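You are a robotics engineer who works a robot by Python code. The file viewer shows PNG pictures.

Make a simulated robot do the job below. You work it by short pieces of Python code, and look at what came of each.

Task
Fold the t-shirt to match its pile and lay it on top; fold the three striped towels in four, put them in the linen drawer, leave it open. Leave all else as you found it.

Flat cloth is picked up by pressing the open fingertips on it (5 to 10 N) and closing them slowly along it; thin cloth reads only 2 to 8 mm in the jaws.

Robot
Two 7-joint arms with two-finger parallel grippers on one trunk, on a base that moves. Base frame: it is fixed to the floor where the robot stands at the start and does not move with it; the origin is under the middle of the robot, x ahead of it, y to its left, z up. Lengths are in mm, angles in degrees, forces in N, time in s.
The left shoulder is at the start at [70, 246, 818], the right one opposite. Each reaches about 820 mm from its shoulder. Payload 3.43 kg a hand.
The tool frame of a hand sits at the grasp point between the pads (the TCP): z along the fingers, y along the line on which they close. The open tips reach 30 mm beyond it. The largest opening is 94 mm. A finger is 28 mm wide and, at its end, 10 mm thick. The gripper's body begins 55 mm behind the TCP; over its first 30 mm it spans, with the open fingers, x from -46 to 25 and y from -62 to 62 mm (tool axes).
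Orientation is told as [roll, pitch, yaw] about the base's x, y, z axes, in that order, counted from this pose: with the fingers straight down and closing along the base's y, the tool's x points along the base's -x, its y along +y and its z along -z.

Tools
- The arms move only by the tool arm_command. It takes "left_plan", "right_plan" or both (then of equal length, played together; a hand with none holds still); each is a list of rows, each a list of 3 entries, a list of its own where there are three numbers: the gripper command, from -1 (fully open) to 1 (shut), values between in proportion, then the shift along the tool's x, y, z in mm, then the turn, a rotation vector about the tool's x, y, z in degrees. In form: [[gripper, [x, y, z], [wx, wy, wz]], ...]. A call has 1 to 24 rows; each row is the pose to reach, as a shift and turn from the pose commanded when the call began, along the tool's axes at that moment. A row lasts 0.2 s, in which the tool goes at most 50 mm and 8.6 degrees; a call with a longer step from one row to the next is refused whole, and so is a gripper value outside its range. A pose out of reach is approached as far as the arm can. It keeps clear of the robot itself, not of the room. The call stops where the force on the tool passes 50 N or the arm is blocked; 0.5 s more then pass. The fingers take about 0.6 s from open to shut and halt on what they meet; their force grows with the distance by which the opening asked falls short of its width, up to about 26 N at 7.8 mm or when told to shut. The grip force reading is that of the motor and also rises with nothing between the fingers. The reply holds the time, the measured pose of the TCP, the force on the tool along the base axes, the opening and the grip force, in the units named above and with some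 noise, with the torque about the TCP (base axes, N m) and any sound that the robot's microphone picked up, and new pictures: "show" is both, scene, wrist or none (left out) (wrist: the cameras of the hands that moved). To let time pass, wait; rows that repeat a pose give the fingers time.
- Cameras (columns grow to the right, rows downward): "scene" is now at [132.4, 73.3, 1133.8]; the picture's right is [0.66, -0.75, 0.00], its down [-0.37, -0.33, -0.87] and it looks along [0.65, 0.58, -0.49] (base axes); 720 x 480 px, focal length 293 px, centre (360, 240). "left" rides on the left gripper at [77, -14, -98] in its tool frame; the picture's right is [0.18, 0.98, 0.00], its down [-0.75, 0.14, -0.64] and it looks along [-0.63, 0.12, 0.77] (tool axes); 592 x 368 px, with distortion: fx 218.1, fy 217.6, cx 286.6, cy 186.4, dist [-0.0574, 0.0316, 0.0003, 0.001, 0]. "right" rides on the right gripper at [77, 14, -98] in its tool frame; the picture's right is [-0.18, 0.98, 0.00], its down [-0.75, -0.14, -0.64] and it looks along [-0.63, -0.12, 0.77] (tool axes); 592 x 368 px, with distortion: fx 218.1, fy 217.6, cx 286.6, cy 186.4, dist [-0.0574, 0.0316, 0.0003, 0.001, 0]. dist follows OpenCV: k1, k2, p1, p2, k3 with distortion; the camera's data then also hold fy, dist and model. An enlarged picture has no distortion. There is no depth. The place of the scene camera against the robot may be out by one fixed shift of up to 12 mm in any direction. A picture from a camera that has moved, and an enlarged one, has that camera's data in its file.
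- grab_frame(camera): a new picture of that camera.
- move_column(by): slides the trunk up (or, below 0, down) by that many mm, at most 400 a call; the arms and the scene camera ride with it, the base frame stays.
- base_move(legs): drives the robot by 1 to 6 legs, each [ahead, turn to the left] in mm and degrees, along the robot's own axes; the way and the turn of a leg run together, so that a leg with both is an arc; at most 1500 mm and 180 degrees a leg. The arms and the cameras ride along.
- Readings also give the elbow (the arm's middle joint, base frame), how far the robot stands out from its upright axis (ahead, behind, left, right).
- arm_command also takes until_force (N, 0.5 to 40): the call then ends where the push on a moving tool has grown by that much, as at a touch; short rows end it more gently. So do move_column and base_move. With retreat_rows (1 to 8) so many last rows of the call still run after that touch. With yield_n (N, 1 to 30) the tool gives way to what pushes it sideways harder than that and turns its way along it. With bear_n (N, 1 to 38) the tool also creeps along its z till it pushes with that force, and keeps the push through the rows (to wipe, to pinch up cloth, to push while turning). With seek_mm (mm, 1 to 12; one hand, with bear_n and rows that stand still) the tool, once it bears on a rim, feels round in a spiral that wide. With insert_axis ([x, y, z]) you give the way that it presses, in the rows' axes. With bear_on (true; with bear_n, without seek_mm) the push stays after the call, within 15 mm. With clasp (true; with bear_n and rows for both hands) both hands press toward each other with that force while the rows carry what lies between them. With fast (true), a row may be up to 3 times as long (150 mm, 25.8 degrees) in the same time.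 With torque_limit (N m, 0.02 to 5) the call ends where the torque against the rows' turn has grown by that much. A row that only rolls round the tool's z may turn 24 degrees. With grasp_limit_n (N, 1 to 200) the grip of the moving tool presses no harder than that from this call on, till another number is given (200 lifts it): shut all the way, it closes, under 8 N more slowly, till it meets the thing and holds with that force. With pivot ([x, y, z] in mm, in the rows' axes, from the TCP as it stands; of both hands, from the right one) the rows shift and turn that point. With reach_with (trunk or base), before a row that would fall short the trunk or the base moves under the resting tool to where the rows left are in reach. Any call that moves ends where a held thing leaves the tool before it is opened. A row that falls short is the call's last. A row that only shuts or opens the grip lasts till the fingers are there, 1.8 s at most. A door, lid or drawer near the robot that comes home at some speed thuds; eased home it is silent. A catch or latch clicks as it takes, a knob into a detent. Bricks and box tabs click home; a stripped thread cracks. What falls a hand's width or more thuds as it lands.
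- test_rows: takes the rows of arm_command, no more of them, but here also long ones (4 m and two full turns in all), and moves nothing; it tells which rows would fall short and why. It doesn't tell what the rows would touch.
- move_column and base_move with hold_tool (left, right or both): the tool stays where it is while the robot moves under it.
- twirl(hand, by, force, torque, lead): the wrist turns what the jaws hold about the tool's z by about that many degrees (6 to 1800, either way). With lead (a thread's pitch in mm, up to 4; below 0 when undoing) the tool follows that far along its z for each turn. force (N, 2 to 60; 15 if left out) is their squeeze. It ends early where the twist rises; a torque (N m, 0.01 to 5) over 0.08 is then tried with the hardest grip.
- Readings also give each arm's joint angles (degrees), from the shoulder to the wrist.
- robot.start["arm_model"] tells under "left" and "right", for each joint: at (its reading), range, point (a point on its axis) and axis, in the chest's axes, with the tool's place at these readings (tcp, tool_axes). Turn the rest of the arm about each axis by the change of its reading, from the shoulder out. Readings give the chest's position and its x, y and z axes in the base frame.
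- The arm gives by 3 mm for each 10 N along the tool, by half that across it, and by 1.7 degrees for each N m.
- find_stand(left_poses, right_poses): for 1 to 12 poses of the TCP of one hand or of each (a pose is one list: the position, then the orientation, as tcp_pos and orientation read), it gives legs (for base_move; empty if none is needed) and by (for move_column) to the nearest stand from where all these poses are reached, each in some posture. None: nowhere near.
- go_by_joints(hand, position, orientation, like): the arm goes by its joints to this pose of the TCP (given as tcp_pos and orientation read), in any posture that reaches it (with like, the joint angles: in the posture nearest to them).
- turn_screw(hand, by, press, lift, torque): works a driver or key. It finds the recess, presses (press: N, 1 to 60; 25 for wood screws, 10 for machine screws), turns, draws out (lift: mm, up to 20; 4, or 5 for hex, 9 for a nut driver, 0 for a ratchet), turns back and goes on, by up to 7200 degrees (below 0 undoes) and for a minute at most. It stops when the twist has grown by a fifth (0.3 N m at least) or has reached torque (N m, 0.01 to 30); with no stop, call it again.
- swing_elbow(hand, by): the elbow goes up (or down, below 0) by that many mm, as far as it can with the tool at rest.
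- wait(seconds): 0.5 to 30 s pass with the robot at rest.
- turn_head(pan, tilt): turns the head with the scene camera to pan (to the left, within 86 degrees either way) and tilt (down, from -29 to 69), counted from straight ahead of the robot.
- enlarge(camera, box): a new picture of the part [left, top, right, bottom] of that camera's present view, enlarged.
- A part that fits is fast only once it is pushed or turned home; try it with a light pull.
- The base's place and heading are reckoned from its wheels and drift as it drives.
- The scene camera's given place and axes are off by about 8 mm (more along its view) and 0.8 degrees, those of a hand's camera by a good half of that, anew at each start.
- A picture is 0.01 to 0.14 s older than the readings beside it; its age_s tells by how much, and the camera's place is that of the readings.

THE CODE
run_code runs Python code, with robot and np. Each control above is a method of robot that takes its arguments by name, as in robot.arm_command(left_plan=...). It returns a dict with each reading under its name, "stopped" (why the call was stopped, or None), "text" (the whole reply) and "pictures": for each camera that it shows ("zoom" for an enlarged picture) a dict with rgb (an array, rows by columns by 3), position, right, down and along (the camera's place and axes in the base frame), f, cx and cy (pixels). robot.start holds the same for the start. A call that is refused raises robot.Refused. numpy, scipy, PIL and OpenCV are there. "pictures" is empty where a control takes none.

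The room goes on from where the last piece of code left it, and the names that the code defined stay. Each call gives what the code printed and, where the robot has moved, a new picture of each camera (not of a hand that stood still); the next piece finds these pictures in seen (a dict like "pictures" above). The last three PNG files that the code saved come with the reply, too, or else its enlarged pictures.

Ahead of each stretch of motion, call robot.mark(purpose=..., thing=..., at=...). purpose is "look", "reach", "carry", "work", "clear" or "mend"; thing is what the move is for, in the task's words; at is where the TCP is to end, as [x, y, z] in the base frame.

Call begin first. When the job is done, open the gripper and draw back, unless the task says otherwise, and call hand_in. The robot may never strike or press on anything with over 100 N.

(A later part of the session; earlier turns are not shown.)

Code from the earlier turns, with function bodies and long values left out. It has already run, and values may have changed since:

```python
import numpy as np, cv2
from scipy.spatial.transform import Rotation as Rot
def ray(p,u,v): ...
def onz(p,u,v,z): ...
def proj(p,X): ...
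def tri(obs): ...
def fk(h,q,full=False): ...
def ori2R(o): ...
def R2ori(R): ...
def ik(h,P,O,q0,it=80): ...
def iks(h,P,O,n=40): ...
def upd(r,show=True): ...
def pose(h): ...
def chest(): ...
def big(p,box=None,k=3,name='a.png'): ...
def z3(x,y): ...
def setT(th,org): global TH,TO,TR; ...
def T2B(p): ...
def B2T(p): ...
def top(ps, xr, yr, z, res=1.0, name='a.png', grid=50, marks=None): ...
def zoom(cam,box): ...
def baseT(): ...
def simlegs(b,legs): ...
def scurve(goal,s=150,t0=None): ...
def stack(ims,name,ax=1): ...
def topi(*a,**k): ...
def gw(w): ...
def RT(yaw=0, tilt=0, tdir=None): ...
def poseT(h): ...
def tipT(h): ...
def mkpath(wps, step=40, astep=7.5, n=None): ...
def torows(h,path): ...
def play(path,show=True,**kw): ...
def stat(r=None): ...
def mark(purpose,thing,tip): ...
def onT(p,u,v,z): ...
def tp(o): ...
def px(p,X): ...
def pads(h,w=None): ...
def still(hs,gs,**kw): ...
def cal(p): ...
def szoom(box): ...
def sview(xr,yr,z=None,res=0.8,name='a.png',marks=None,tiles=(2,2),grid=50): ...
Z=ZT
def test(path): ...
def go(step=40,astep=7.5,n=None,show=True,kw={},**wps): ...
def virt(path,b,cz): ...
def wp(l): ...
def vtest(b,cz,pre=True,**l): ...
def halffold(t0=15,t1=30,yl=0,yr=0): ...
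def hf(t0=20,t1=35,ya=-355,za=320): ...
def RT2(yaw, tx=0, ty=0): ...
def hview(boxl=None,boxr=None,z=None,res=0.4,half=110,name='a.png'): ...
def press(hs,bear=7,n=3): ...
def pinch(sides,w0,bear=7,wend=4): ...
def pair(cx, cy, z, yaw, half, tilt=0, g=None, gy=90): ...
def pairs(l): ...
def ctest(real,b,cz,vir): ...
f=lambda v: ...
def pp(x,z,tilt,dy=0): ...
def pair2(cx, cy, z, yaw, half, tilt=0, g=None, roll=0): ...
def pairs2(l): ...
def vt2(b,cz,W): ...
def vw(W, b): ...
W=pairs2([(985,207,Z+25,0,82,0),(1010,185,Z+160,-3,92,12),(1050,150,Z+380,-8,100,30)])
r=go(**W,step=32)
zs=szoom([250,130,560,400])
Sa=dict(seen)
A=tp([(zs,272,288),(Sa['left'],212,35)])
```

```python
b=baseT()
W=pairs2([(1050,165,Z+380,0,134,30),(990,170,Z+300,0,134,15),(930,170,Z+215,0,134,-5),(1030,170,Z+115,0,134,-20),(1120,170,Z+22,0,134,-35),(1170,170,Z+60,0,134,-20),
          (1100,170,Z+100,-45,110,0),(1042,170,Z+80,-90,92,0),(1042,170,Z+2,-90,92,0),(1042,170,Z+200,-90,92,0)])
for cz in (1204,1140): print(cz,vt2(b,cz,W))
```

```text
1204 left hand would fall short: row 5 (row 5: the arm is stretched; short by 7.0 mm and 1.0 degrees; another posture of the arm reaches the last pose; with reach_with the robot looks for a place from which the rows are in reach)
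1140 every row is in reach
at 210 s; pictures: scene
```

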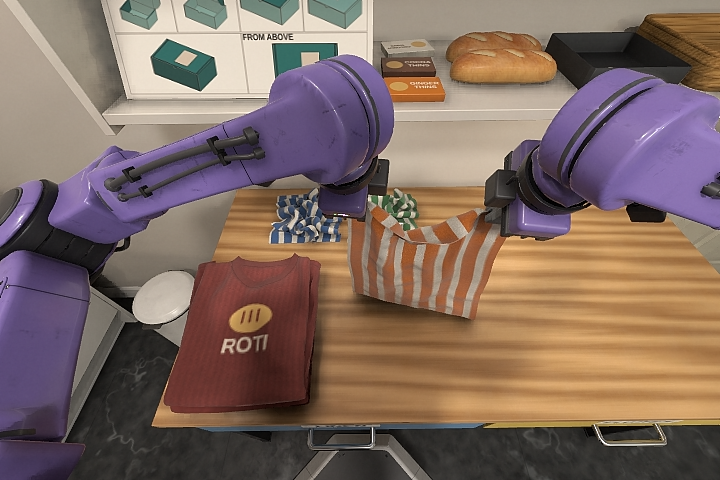

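```python
mark('work','orange striped towel: lay it out flat',[925,292,Z+215])
r=go(**pairs2([(1035,157,Z+385,-2,128,27),(990,160,Z+330,0,131,18),(925,160,Z+235,0,131,-3)]),step=22)
zs=szoom([280,180,560,400])
```

```text
t=212.9 stop: None base [607.1 242.6  -0.2] chest z 1205
  l tip [ 923.7  290.3 1016.8] ori [ -3.   -0.5 -89.9] F [-0.3 -4.6  1.4] w 2.8 gf 3.8 q [  82   34  103  129  -44 -124   49] el [ 934.  622. 1174.]
  r tip [ 925.    29.6 1016.7] ori [ 2.8  0.  90.3] F [ 0.   5.2 -0.1] w 2.5 gf 26.8 q [  84   72  103  142  -42 -120   21] el [ 795. -273. 1200.]
   ["left joints allow a turn about the tool's z of: [250.0, -210.0]", "right joints allow a turn about the tool's z of: [160.0, -220.0]"]
at 213 s; pictures: scene, right, left, 402_zoom.png
```

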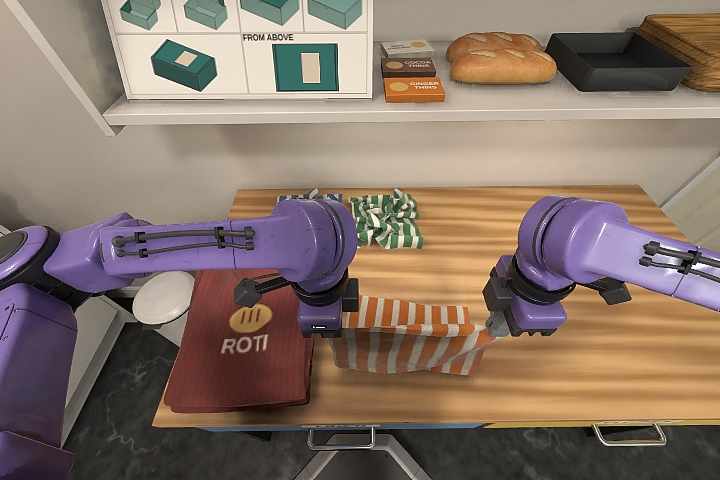

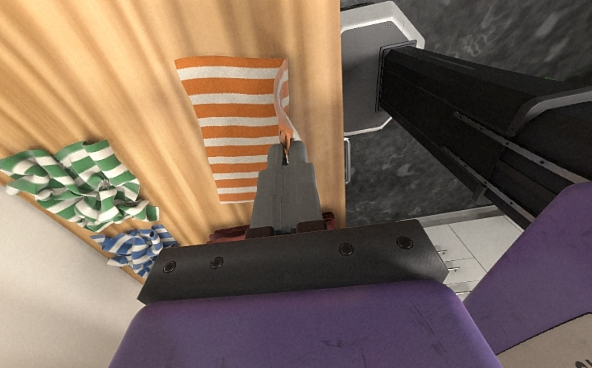

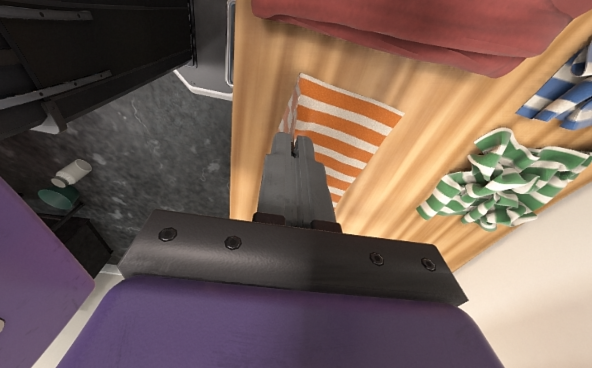

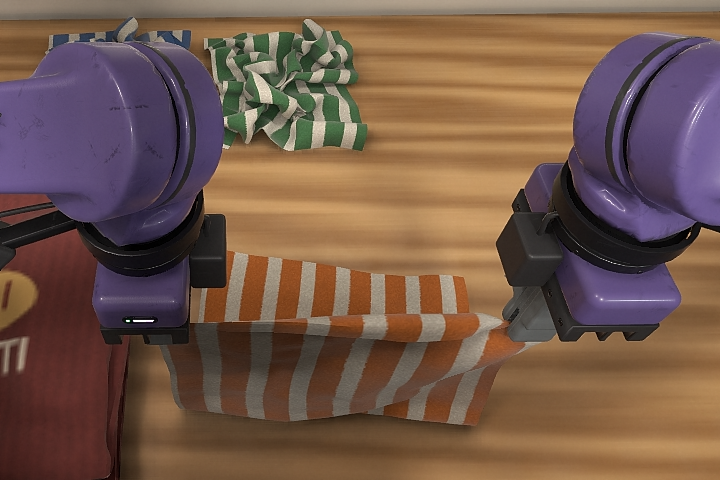

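```python
Sa=dict(seen)
zl=zoom('left',[250,50,430,230]);zr=zoom('right',[150,40,330,220])
stack([topi([zs],(860,1220),(-60,360),Z+2,0.6),topi([zl],(860,1220),(140,360),Z+2,0.6),topi([zr],(860,1220),(-60,160),Z+2,0.6)],'a.png')
```

```text
at 214 s; pictures: a.png
```

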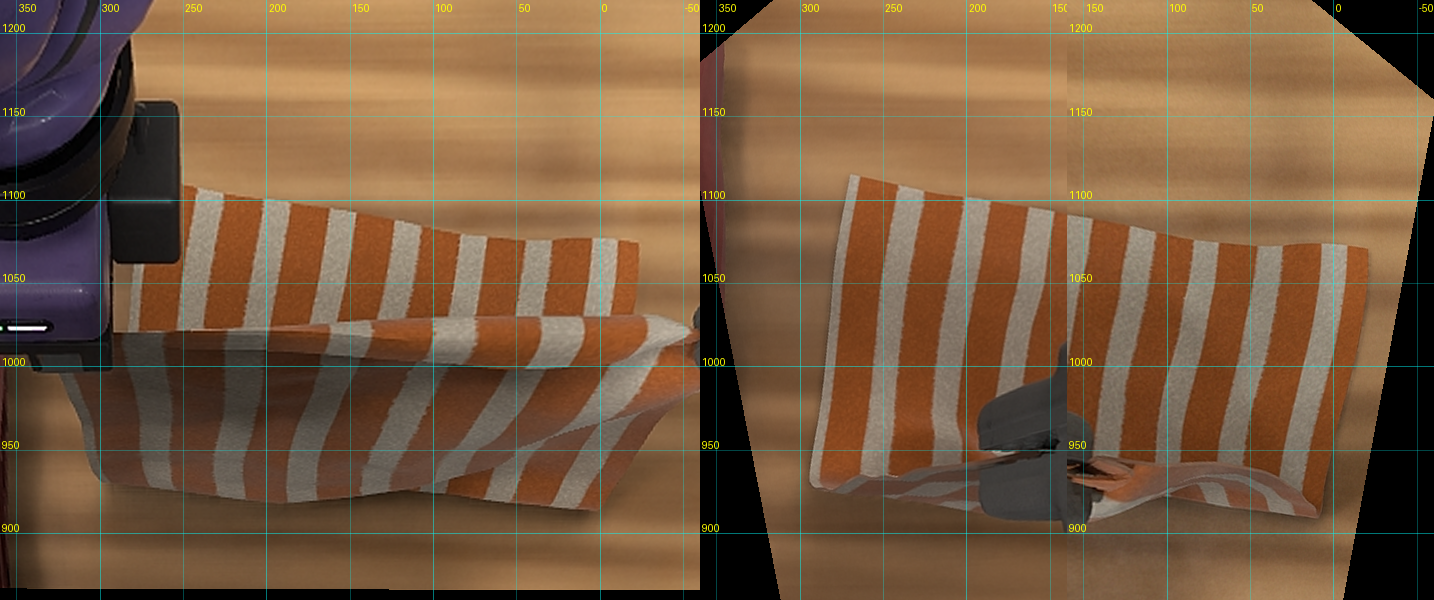

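```python
mark('work','orange striped towel: fold in half',[1077,255,Z+22])
r=go(**pairs2([(888,153,Z+196,-8,127,-22),(960,143,Z+125,-8,127,-30),(1025,134,Z+58,-8.5,127,-40),(1056,129,Z+24,-8.5,127,-48)]),step=20,astep=6)
def cview(xr,yr,z,res=0.5,name='a.png'):
    ims=[]
    ps=sview(xr,yr,z=z,res=res,name=None,tiles=(1,1));ims.append(topi(ps,xr,yr,z,res))
    stack(ims,name)
cview((840,1180),(-80,340),Z+4,0.45,'b.png');hview(z=Z+3,half=90,res=0.33)
```

```text
16 rows: left hand would fall short: row 15, 16 (row 15: the arm is stretched; short by 7.0 mm and 1.0 degrees; the last pose is in reach with the trunk moved by -150.0 mm; with reach_with the robot looks for a place from which the rows are in reach)
Traceback (most recent call last):
  File "code81", line 2, in <module>
    r=go(**pairs2([(888,153,Z+196,-8,127,-22),(960,143,Z+125,-8,127,-30),(1025,134,Z+58,-8.5,127,-40),(1056,129,Z+24,-8.5,127,-48)]),step=20,astep=6)
  File "code30", line 8, in go
    assert test(pa),'not in reach'
           ~~~~^^^^
AssertionError: not in reach
at 214 s; pictures: scene
```

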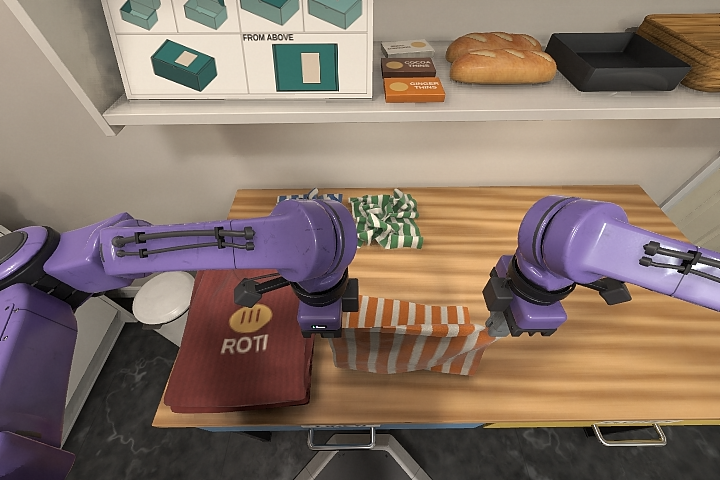

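```python
W=pairs2([(888,153,Z+196,-8,127,-22),(960,143,Z+125,-8,127,-30),(1025,134,Z+58,-8.5,127,-38),(1056,129,Z+24,-8.5,127,-45)])
t=vt2(baseT(),1125,W);print(t);assert 'every' in t
r=upd(robot.move_column(by=-80,hold_tool='both'),False)
r=go(**W,step=20,astep=6)
def cview(xr,yr,z,res=0.5,name='a.png'): return sview(xr,yr,z=z,res=res,name=name,tiles=(1,1))
cview((840,1180),(-80,340),Z+4,0.45,'b.png');hview(z=Z+3,half=90,res=0.33)
```

```text
every row is in reach
t=220.3 stop: None base [607.1 242.6  -0.2] chest z 1125
  l tip [1072.8  256.   803.8] ori [-45.2   0.2 -98.8] F [-1.9 -1.3  1.7] w 2.8 gf 3.6 q [  73  -16   89   15   -9 -160    6] el [ 938.  379. 1047.]
  r tip [1036.7    1.6  803.7] ori [45.2  0.1 81.3] F [ 1.1  1.3 -1.4] w 2.5 gf 25.5 q [  73   40   88   72  -16 -139    6] el [ 907. -172. 1054.]
   ["left joints allow a turn about the tool's z of: [10.0, 0.0]", "right joints allow a turn about the tool's z of: [230.0, -200.0]"]
at 220 s; pictures: scene, right, left, b.png, a.png
```

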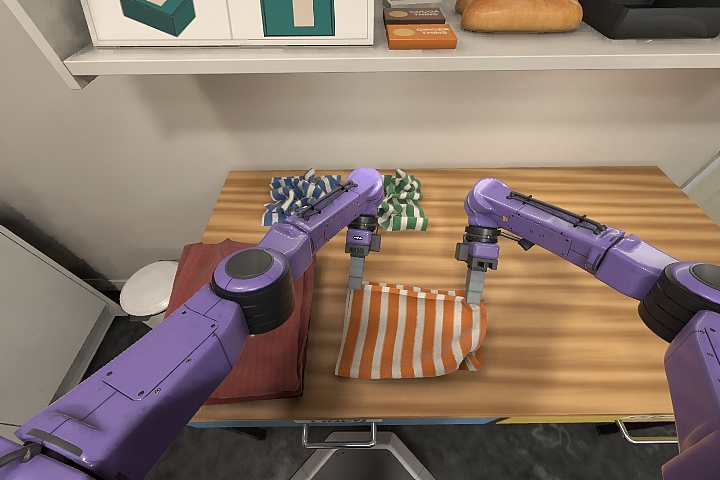

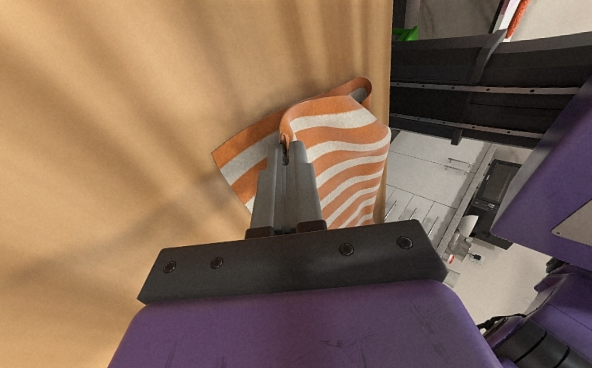

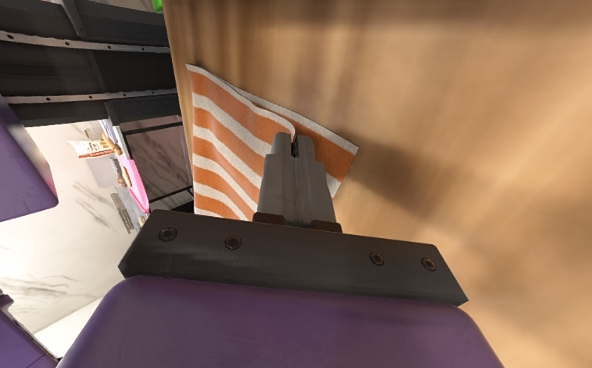

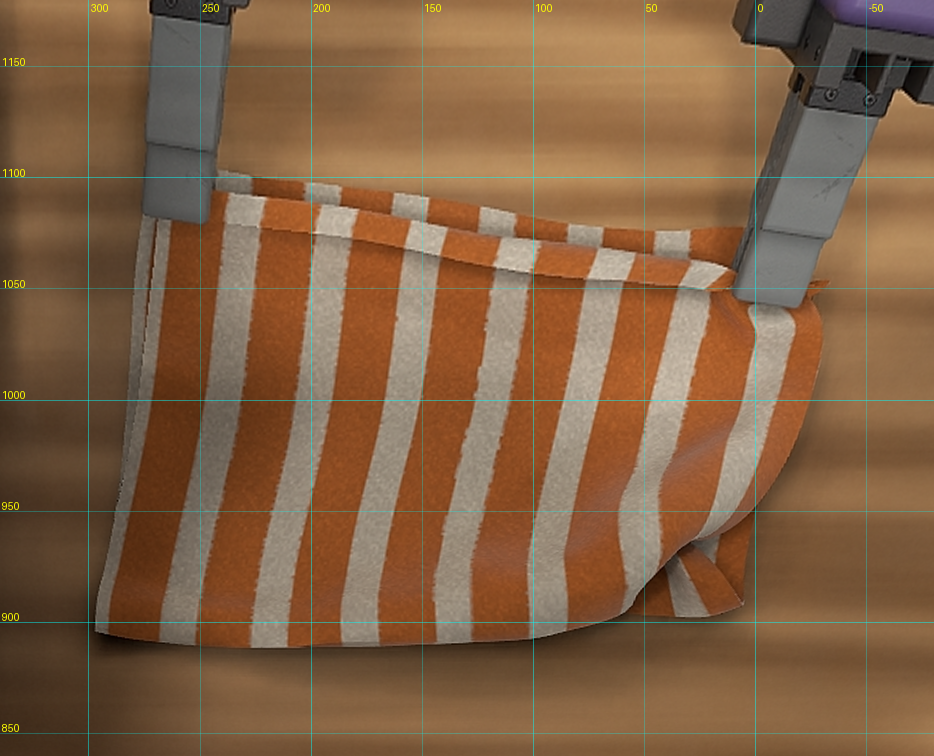

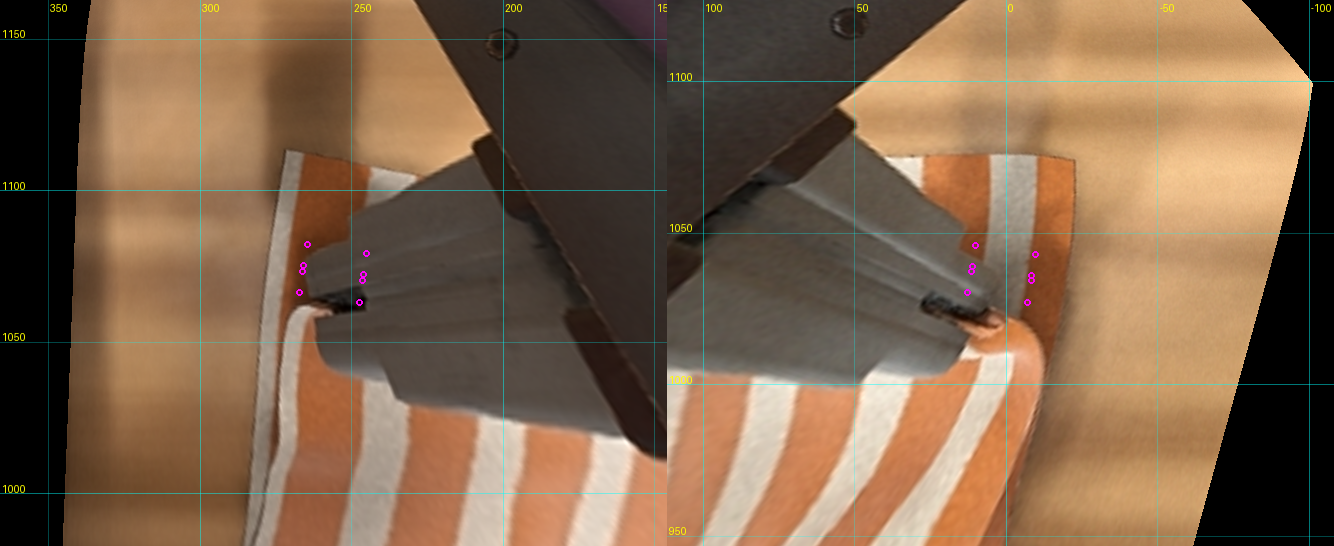

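```python
mark('mend','orange striped towel: lift it to hang square',[1140,288,Z+450])
W=pairs2([(1010,140,Z+130,-7,127.5,-20),(1020,150,Z+280,-4,128,15),(1090,160,Z+420,0,128,45),(1135,160,Z+450,0,128,58)])
r=go(**W,step=32)
zs=szoom([250,100,560,360])
```

```text
t=224.3 stop: None base [607.1 242.6  -0.2] chest z 1125
  l tip [1136.5  287.3 1231.6] ori [ 58.    0.2 -90.1] F [ 1.7 -3.3 -0.8] w 2.8 gf 3.6 q [ 106   27  113  111  -78 -130   29] el [ 935.  594. 1212.]
  r tip [1135.4   31.9 1231.1] ori [-58.1   0.   89.9] F [-0.2 -0.7  1.4] w 2.5 gf 26.0 q [  98   56  124  123  -78 -117    6] el [ 854. -234. 1166.]
   ["left joints allow a turn about the tool's z of: [210.0, -150.0]", "right joints allow a turn about the tool's z of: [170.0, -180.0]"]
at 224 s; pictures: scene, right, left, 419_zoom.png
```

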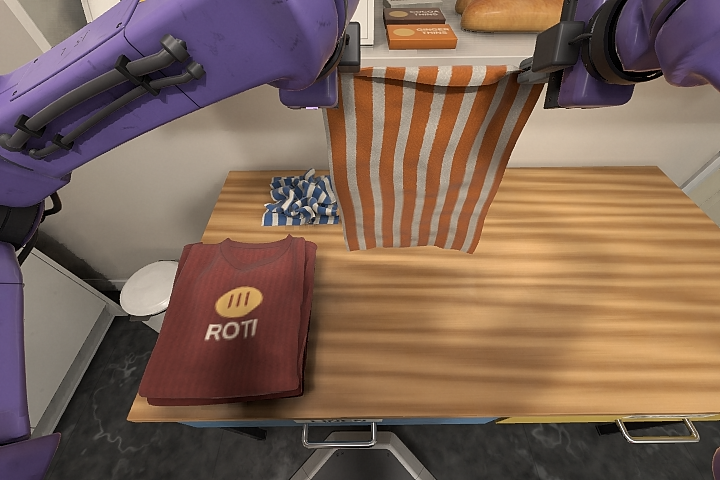

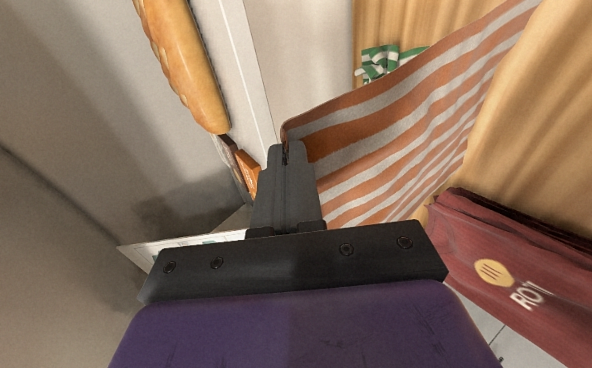

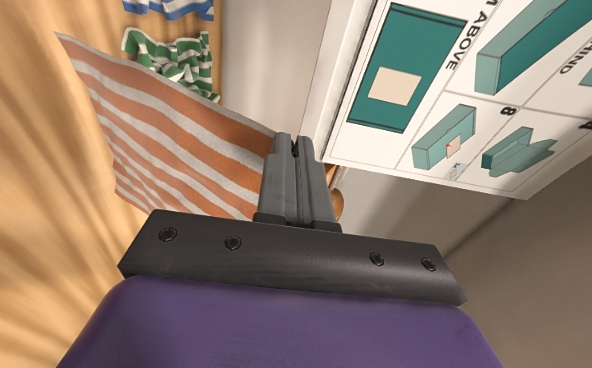

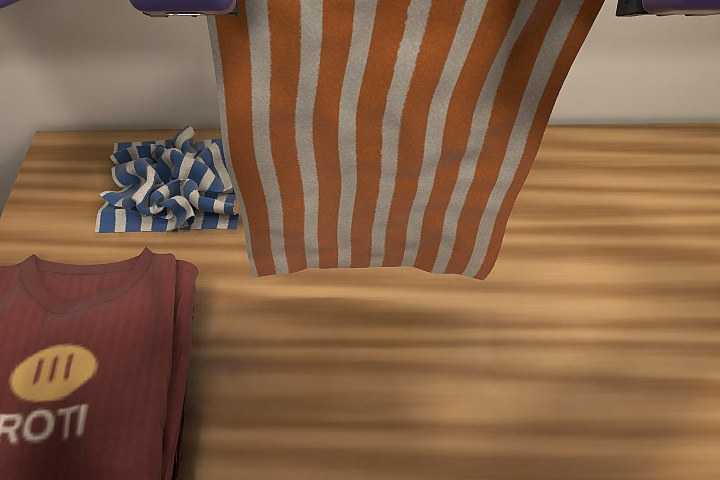

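```python
mark('work','orange striped towel: lay it out flat',[905,287,Z+195])
W=pairs2([(1160,160,Z+418,0,127.5,62),(1120,160,Z+392,0,127.5,54),(1060,160,Z+345,0,127.5,38),(980,160,Z+268,0,127.5,12),(905,160,Z+196,0,127.5,-14)])
r=go(**W,step=24,astep=6.5)
def lview(xr,yr):
    zs=szoom([280,200,560,420]);pl=robot.grab_frame(camera='left')['pictures']['left'];pr=robot.grab_frame(camera='right')['pictures']['right']
    m=(yr[0]+yr[1])//2
    stack([topi([zs],xr,yr,Z+2,0.6),topi([pl],xr,(m,yr[1]),Z+2,0.6),topi([pr],xr,(yr[0],m),Z+2,0.6)],'a.png')
lview((860,1220),(-50,370))
```

```text
t=228.4 stop: None base [607.1 242.6  -0.2] chest z 1124
  l tip [905.  286.1 977.2] ori [-13.8   0.  -89.7] F [-0.5 -0.3  0.3] w 2.8 gf 3.6 q [  94   33   99  124  -27 -119   44] el [ 937.  618. 1144.]
  r tip [904.3  32.4 977.5] ori [13.8 -0.2 90.1] F [0.7 0.4 0. ] w 2.5 gf 25.7 q [  93   68  101  136  -19 -129   28] el [ 810. -265. 1137.]
   ["left joints allow a turn about the tool's z of: [250.0, -210.0]", "right joints allow a turn about the tool's z of: [190.0, -230.0]"]
at 229 s; pictures: scene, right, left, a.png
```

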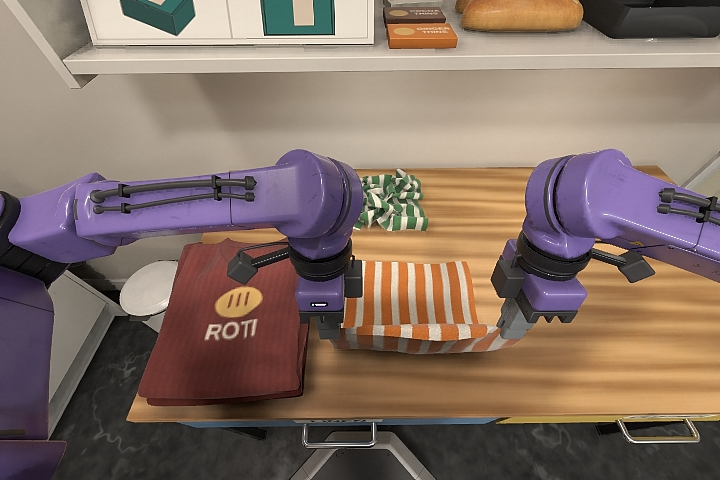

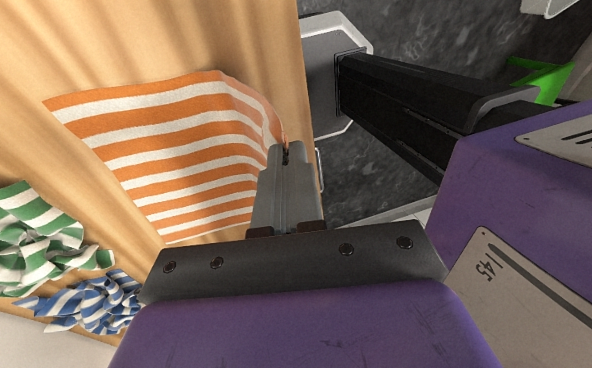

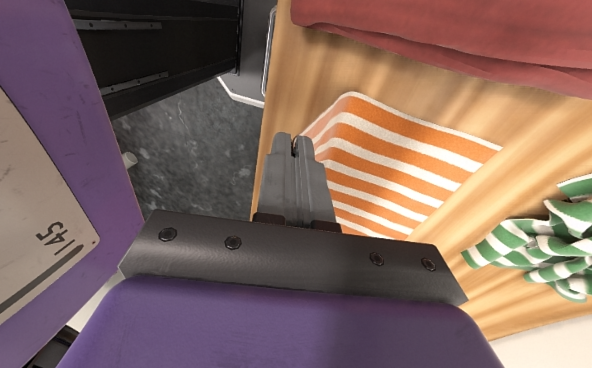

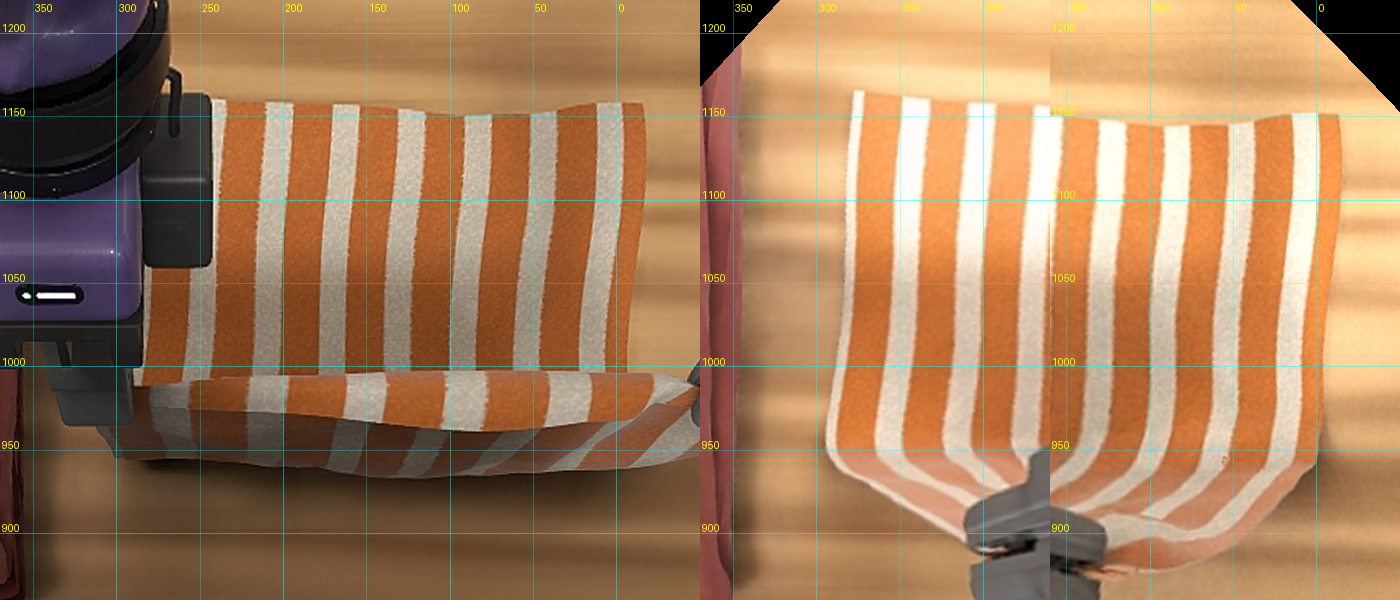

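```python
mark('work','orange striped towel: fold in half',[1131,264,Z+20])
W=pairs2([(945,154,Z+184,-1,127.5,-18),(1020,146,Z+118,-2,127.5,-24),(1090,139,Z+52,-2,127.5,-27),(1126,136,Z+20,-2,127.5,-27)])
r=go(**W,step=22,astep=6.5)
cview((880,1220),(-80,340),Z+4,0.45,'b.png')
```

```text
t=232.3 stop: None base [607.1 242.6  -0.2] chest z 1124
  l tip [1129.6  262.6  800. ] ori [-27.1  -0.2 -92.3] F [-1.7 -0.7  0.9] w 2.8 gf 3.4 q [  74   -2   98   38  -42 -131   -4] el [ 957.  448. 1048.]
  r tip [1120.6    8.   799.4] ori [27.3  0.3 88.1] F [ 0.6  0.8 -0.7] w 2.5 gf 26.4 q [  72   33   98   65  -39 -133   -7] el [ 924. -142. 1048.]
   ["left joints allow a turn about the tool's z of: [180.0, -190.0]", "right joints allow a turn about the tool's z of: [240.0, -180.0]"]
at 232 s; pictures: scene, right, left, b.png
```

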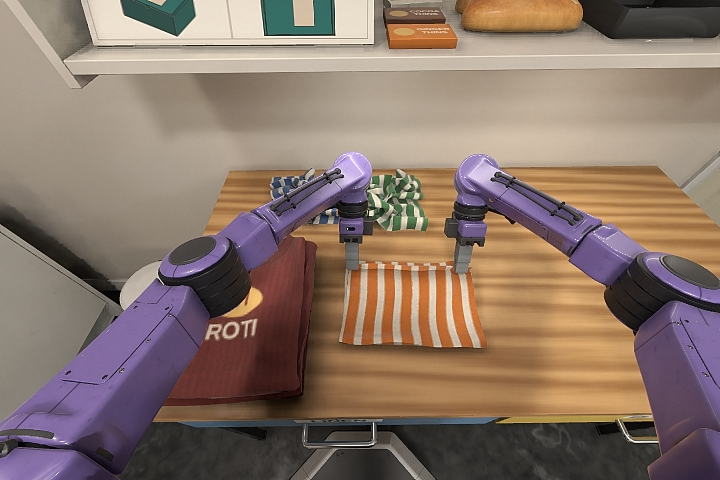

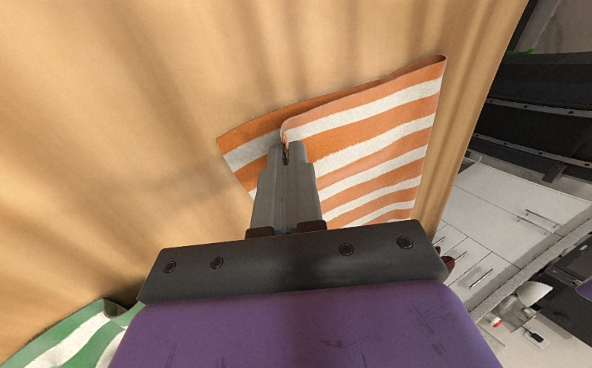

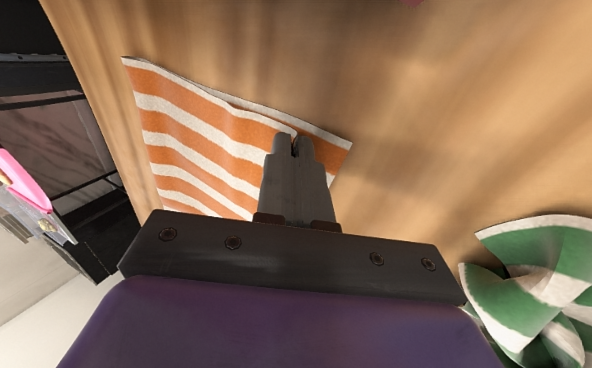

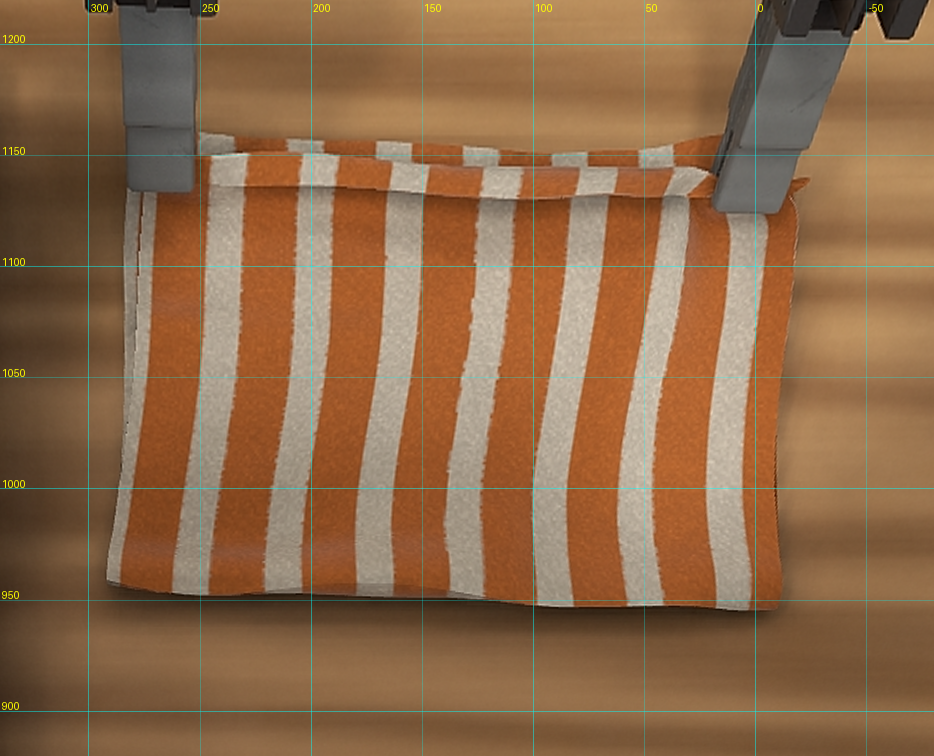

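```python
r=go(**pairs2([(1127,139,Z+18,-2,127.5,-27)]),show=False)
mark('clear','orange striped towel',[1160,262,Z+80])
r=still(['left','right'],[gw(22)])
r=go(**pairs2([(1175,137,Z+17,-2,127.5,-12),(1170,140,Z+85,-8,127.5,0)]),step=18)
cview((880,1220),(-80,340),Z+4,0.45,'b.png')
```

```text
t=235.8 stop: None base [607.1 242.6  -0.2] chest z 1124
  l tip [1187.6  266.4  865.9] ori [ -0.1   0.1 -97.9] F [-0.8 -0.6 -0.5] w 22.0 gf 0.1 q [  81   12   98   66  -64 -112   -8] el [ 965.  518. 1082.]
  r tip [1152.1   13.9  866.1] ori [ 0.1  0.3 81.8] F [ 0.1  0.1 -0.1] w 21.4 gf 0.1 q [  73   46  106   92  -63 -116    1] el [ 891. -196. 1068.]
   ["left joints allow a turn about the tool's z of: [170.0, -220.0]", "right joints allow a turn about the tool's z of: [180.0, -190.0]"]
at 236 s; pictures: scene, right, left, b.png
```

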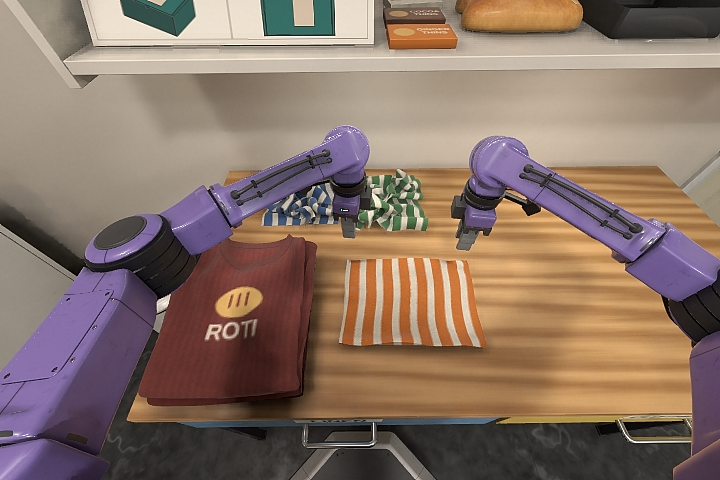

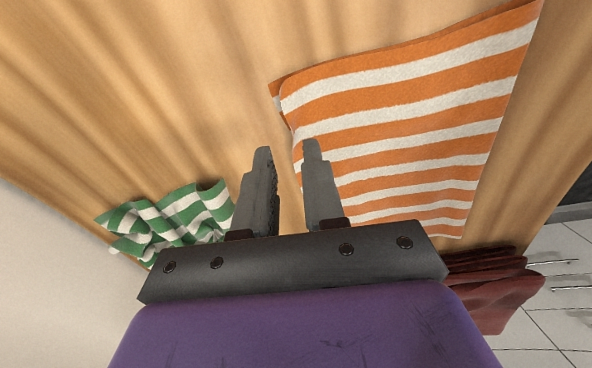

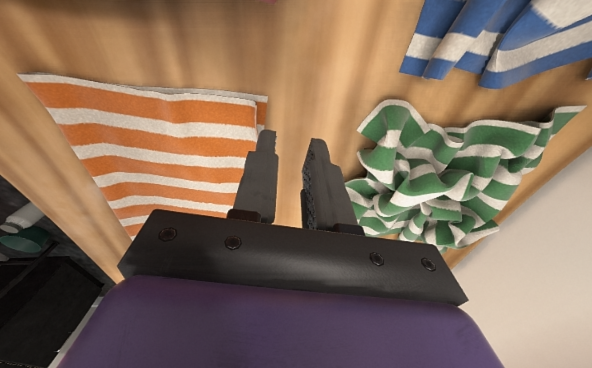

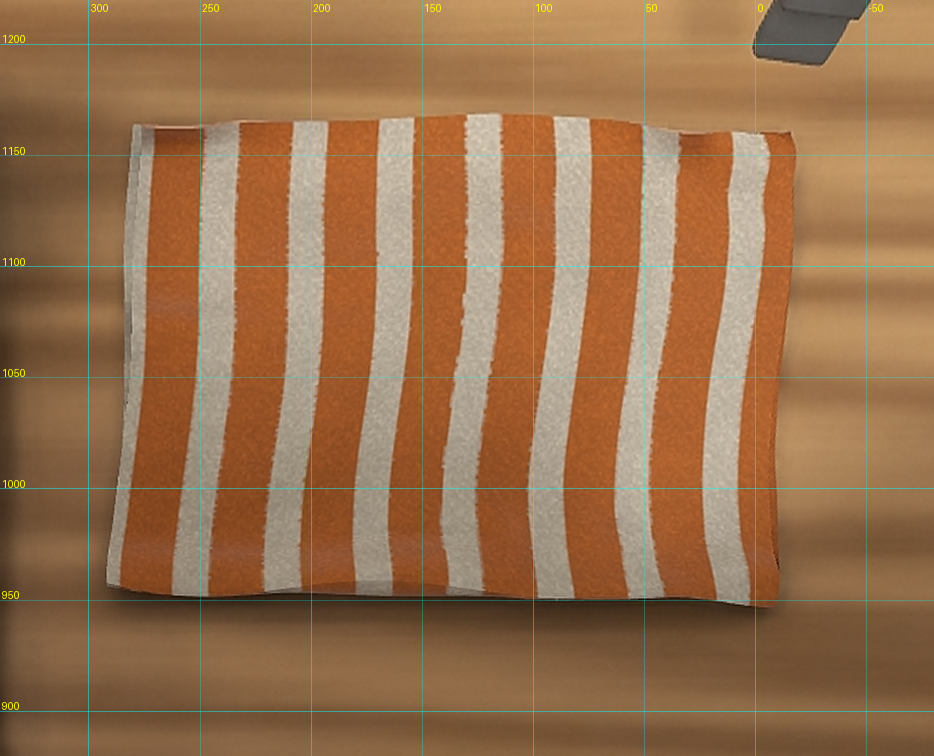

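```python
def vpair(cx,cy,z,yaw,half,tilt=0,g=None,lean=0):
    (pl,Ml,_),(pr,Mr,_)=pair2(cx,cy,z,yaw,half,tilt,g)
    a=np.radians(yaw)
    f=np.array([np.cos(a),np.sin(a),0])
    Rl=Rot.from_rotvec(-np.radians(lean)*f).as_matrix()
    return (pl,Rl@Ml,g),(pr,Rl.T@Mr,g)
def vpairs(l):
    p=[vpair(*a) for a in l];return dict(left=[a[0] for a in p],right=[a[1] for a in p])
W=vpairs([(1110,138,Z+95,-50,105,0,gw(40)),(1050,135.5,Z+60,-92.4,81,0,gw(50)),(1050,135.5,Z+2,-92.4,81,0),(1050,135.5,Z+180,-92.4,81,0)])
print(vt2(baseT(),1124,W))
LD=vpairs([(955,-370,Z+150,-90,81,50),(955,-310,Z+85,-90,81,48),(955,-240,Z+22,-90,81,45)])
b=baseT()
for h in(-38,-45,-52): print(h,ctest(W,(b[0],b[1],h),1124,LD)[:300])
print(vpair(0,0,0,-90,80,0,None,10)[0][1][:,2])
```

```text
every row is in reach
-38 left hand would fall short: row 5 (row 5: joint 2 at its end (1 is at the shoulder); short by 17.0 mm and 5.0 degrees; another posture of the arm reaches the last pose; with reach_with the robot looks for a place from which the rows are in reach)
-45 every row is in reach
-52 every row is in reach
[-0.2 -0.  -1. ]
at 236 s; pictures: scene
```

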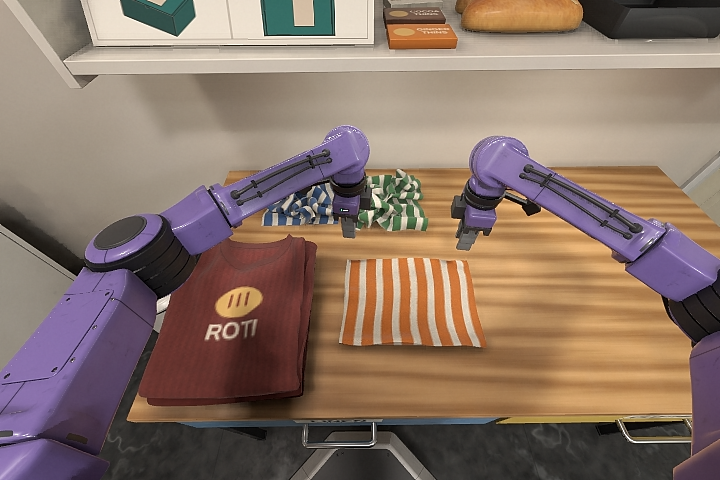

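```python
mark('reach','orange striped towel: ends of its middle line',[1131,132,Z+30])
r=go(**vpairs([(1110,138,Z+95,-50,105,0,gw(40)),(1056,135.5,Z+65,-88,83,0,gw(50)),(1050,135.5,Z+32,-92.4,81,0)]),step=30)
hview(z=Z+3,half=150,res=0.5)
```

```text
t=238.8 stop: None base [607.1 242.6  -0.2] chest z 1124
  l tip [1130.7  131.8  813.2] ori [ -0.2   0.  177.3] F [-0.1 -0.9  0.8] w 49.0 gf 0.0 q [  71   -9  102   55  -78 -111  -85] el [ 948.  412. 1039.]
  r tip [968.9 138.8 814.1] ori [ 0.3 -0.1 -2.4] F [-0.1  0.2  0.5] w 48.4 gf 0.0 q [  77   44   86  126  -74 -102  117] el [ 899. -188. 1070.]
   ["left joints allow a turn about the tool's z of: [80.0, -260.0]", "right joints allow a turn about the tool's z of: [60.0, -300.0]"]
at 239 s; pictures: scene, right, left, a.png
```

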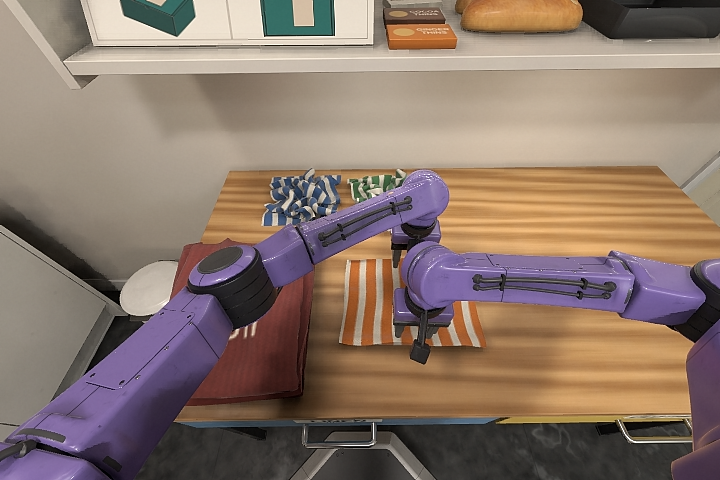

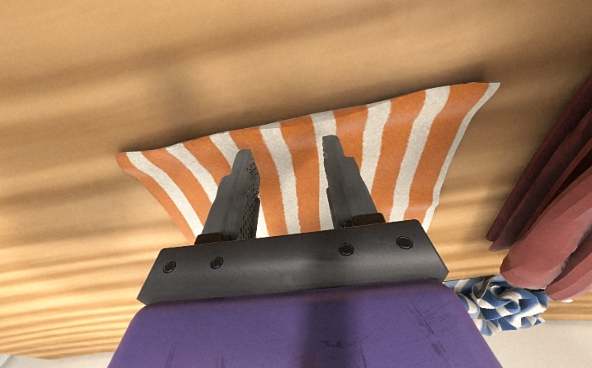

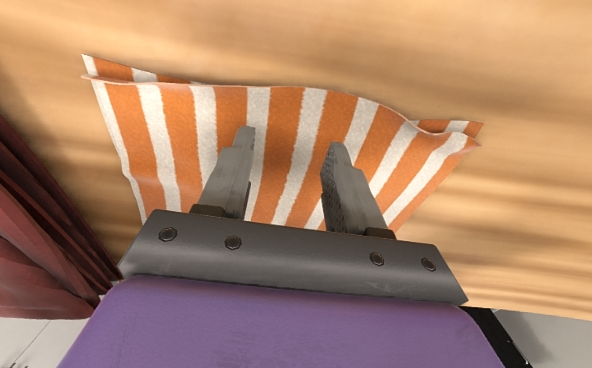

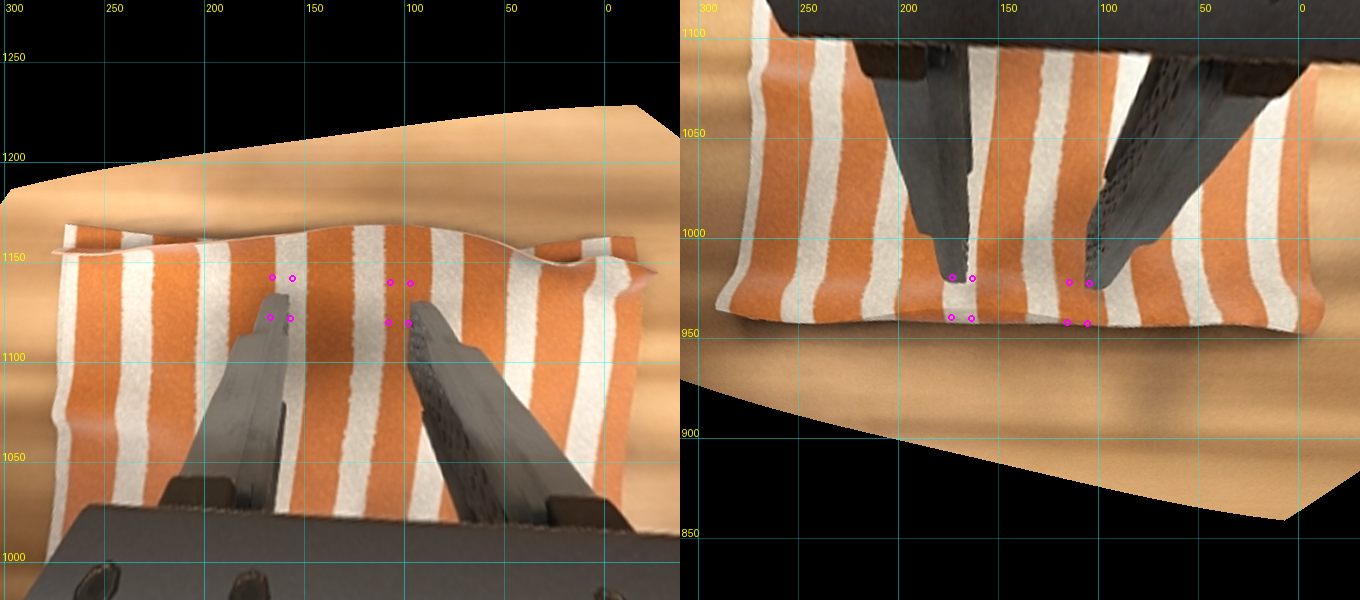

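```python
mark('work','orange striped towel: fold in four',[1134,128,Z+180])
r=go(left=[([1134,128,Z+5],)],right=[([972,139,Z+5],)],step=14,show=False)
r=press(['left','right']);stat(r)
r=pinch(dict(left=0,right=0),49)
za=zoom('left',[180,40,400,190]);zb=zoom('right',[180,60,400,200])
```

```text
t=240.9 stop: None base [607.1 242.6  -0.2] chest z 1125
  l tip [1134.   128.3  782.3] ori [ -0.1   0.2 177.4] F [0.4 1.1 9.6] w 49.0 gf 0.1 q [  69  -11  100   49  -81 -105  -90] el [ 941.  401. 1032.]
  r tip [971.1 138.9 784.3] ori [ 0.1  0.  -2.3] F [0.6 0.2 4.7] w 48.7 gf 0.2 q [ 74  44  84 124 -79 -99 115] el [ 898. -185. 1058.]
   ["left joints allow a turn about the tool's z of: [80.0, -260.0]", "right joints allow a turn about the tool's z of: [60.0, -290.0]"]
t=243.9 stop: None base [607.1 242.6  -0.2] chest z 1124
  l tip [1133.4  127.9  782.4] ori [  0.2   0.2 177.6] F [-2.1 -1.   6.6] w 5.0 gf 25.5 q [  70  -11  100   50  -81 -105  -90] el [ 941.  403. 1032.]
  r tip [971.4 139.7 782.5] ori [-0.1 -0.3 -2.3] F [1.3 0.1 5.6] w 4.0 gf 25.6 q [ 74  43  83 124 -79 -99 115] el [ 899. -183. 1058.]
   ["left joints allow a turn about the tool's z of: [80.0, -270.0]", "right joints allow a turn about the tool's z of: [60.0, -290.0]"]
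at 244 s; pictures: scene, right, left, 454_zoom.png, 455_zoom.png
```

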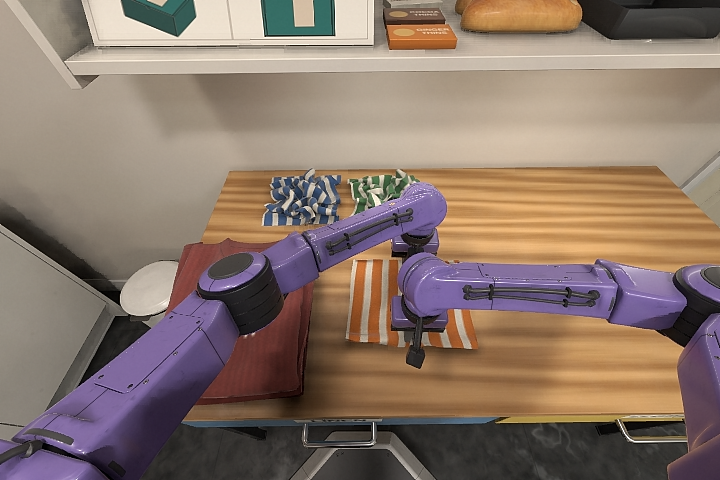

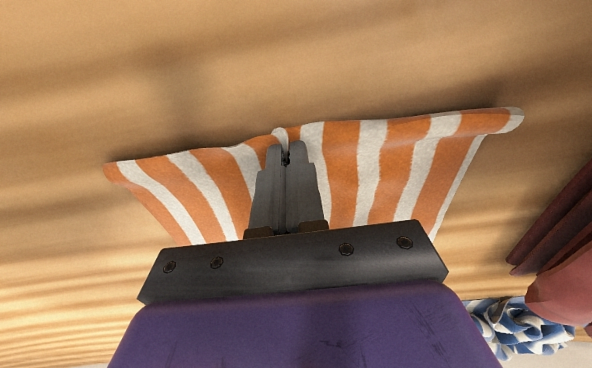

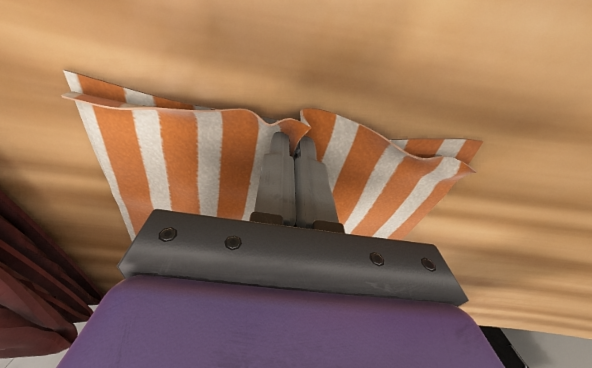

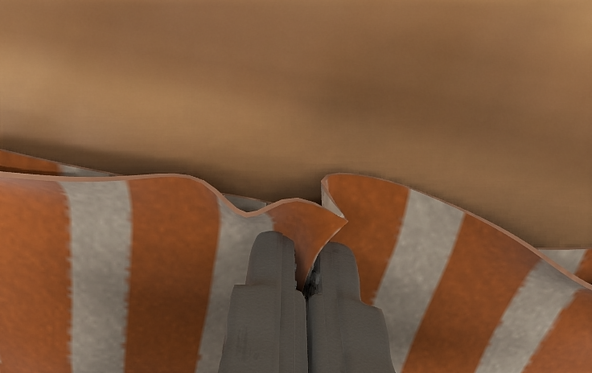

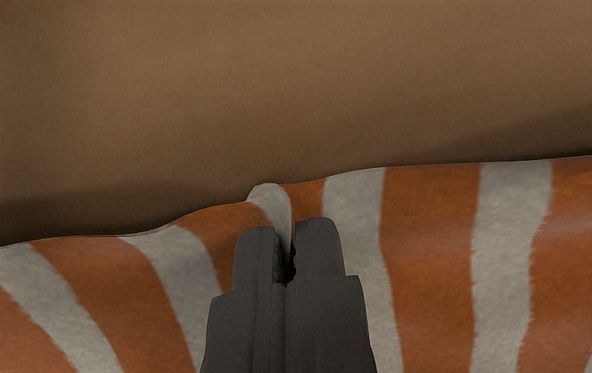

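```python
r=go(**vpairs([(1052.5,133.5,Z+100,-93.5,81,5),(1040,125,Z+180,-85,81,22)]),step=25)
za=zoom('left',[150,0,450,190]);zb=zoom('right',[150,0,450,190])
```

```text
t=246.3 stop: None base [607.1 242.6  -0.2] chest z 1124
  l tip [1121.8  131.5  957.9] ori [  21.8   -0.3 -175.4] F [-0.1  0.3  0.5] w 4.7 gf 26.5 q [  76    8  114   80  -68 -106  -74] el [ 963.  497. 1065.]
  r tip [961.  116.1 958.2] ori [-21.7   0.2   5.1] F [ 0.5  0.6 -0.3] w 2.2 gf 26.2 q [ 110   32   80  124  -31 -129  131] el [ 926. -134. 1208.]
   ["left joints allow a turn about the tool's z of: [100.0, -300.0]", "right joints allow a turn about the tool's z of: [110.0, -330.0]"]
at 247 s; pictures: scene, right, left, 459_zoom.png, 460_zoom.png
```

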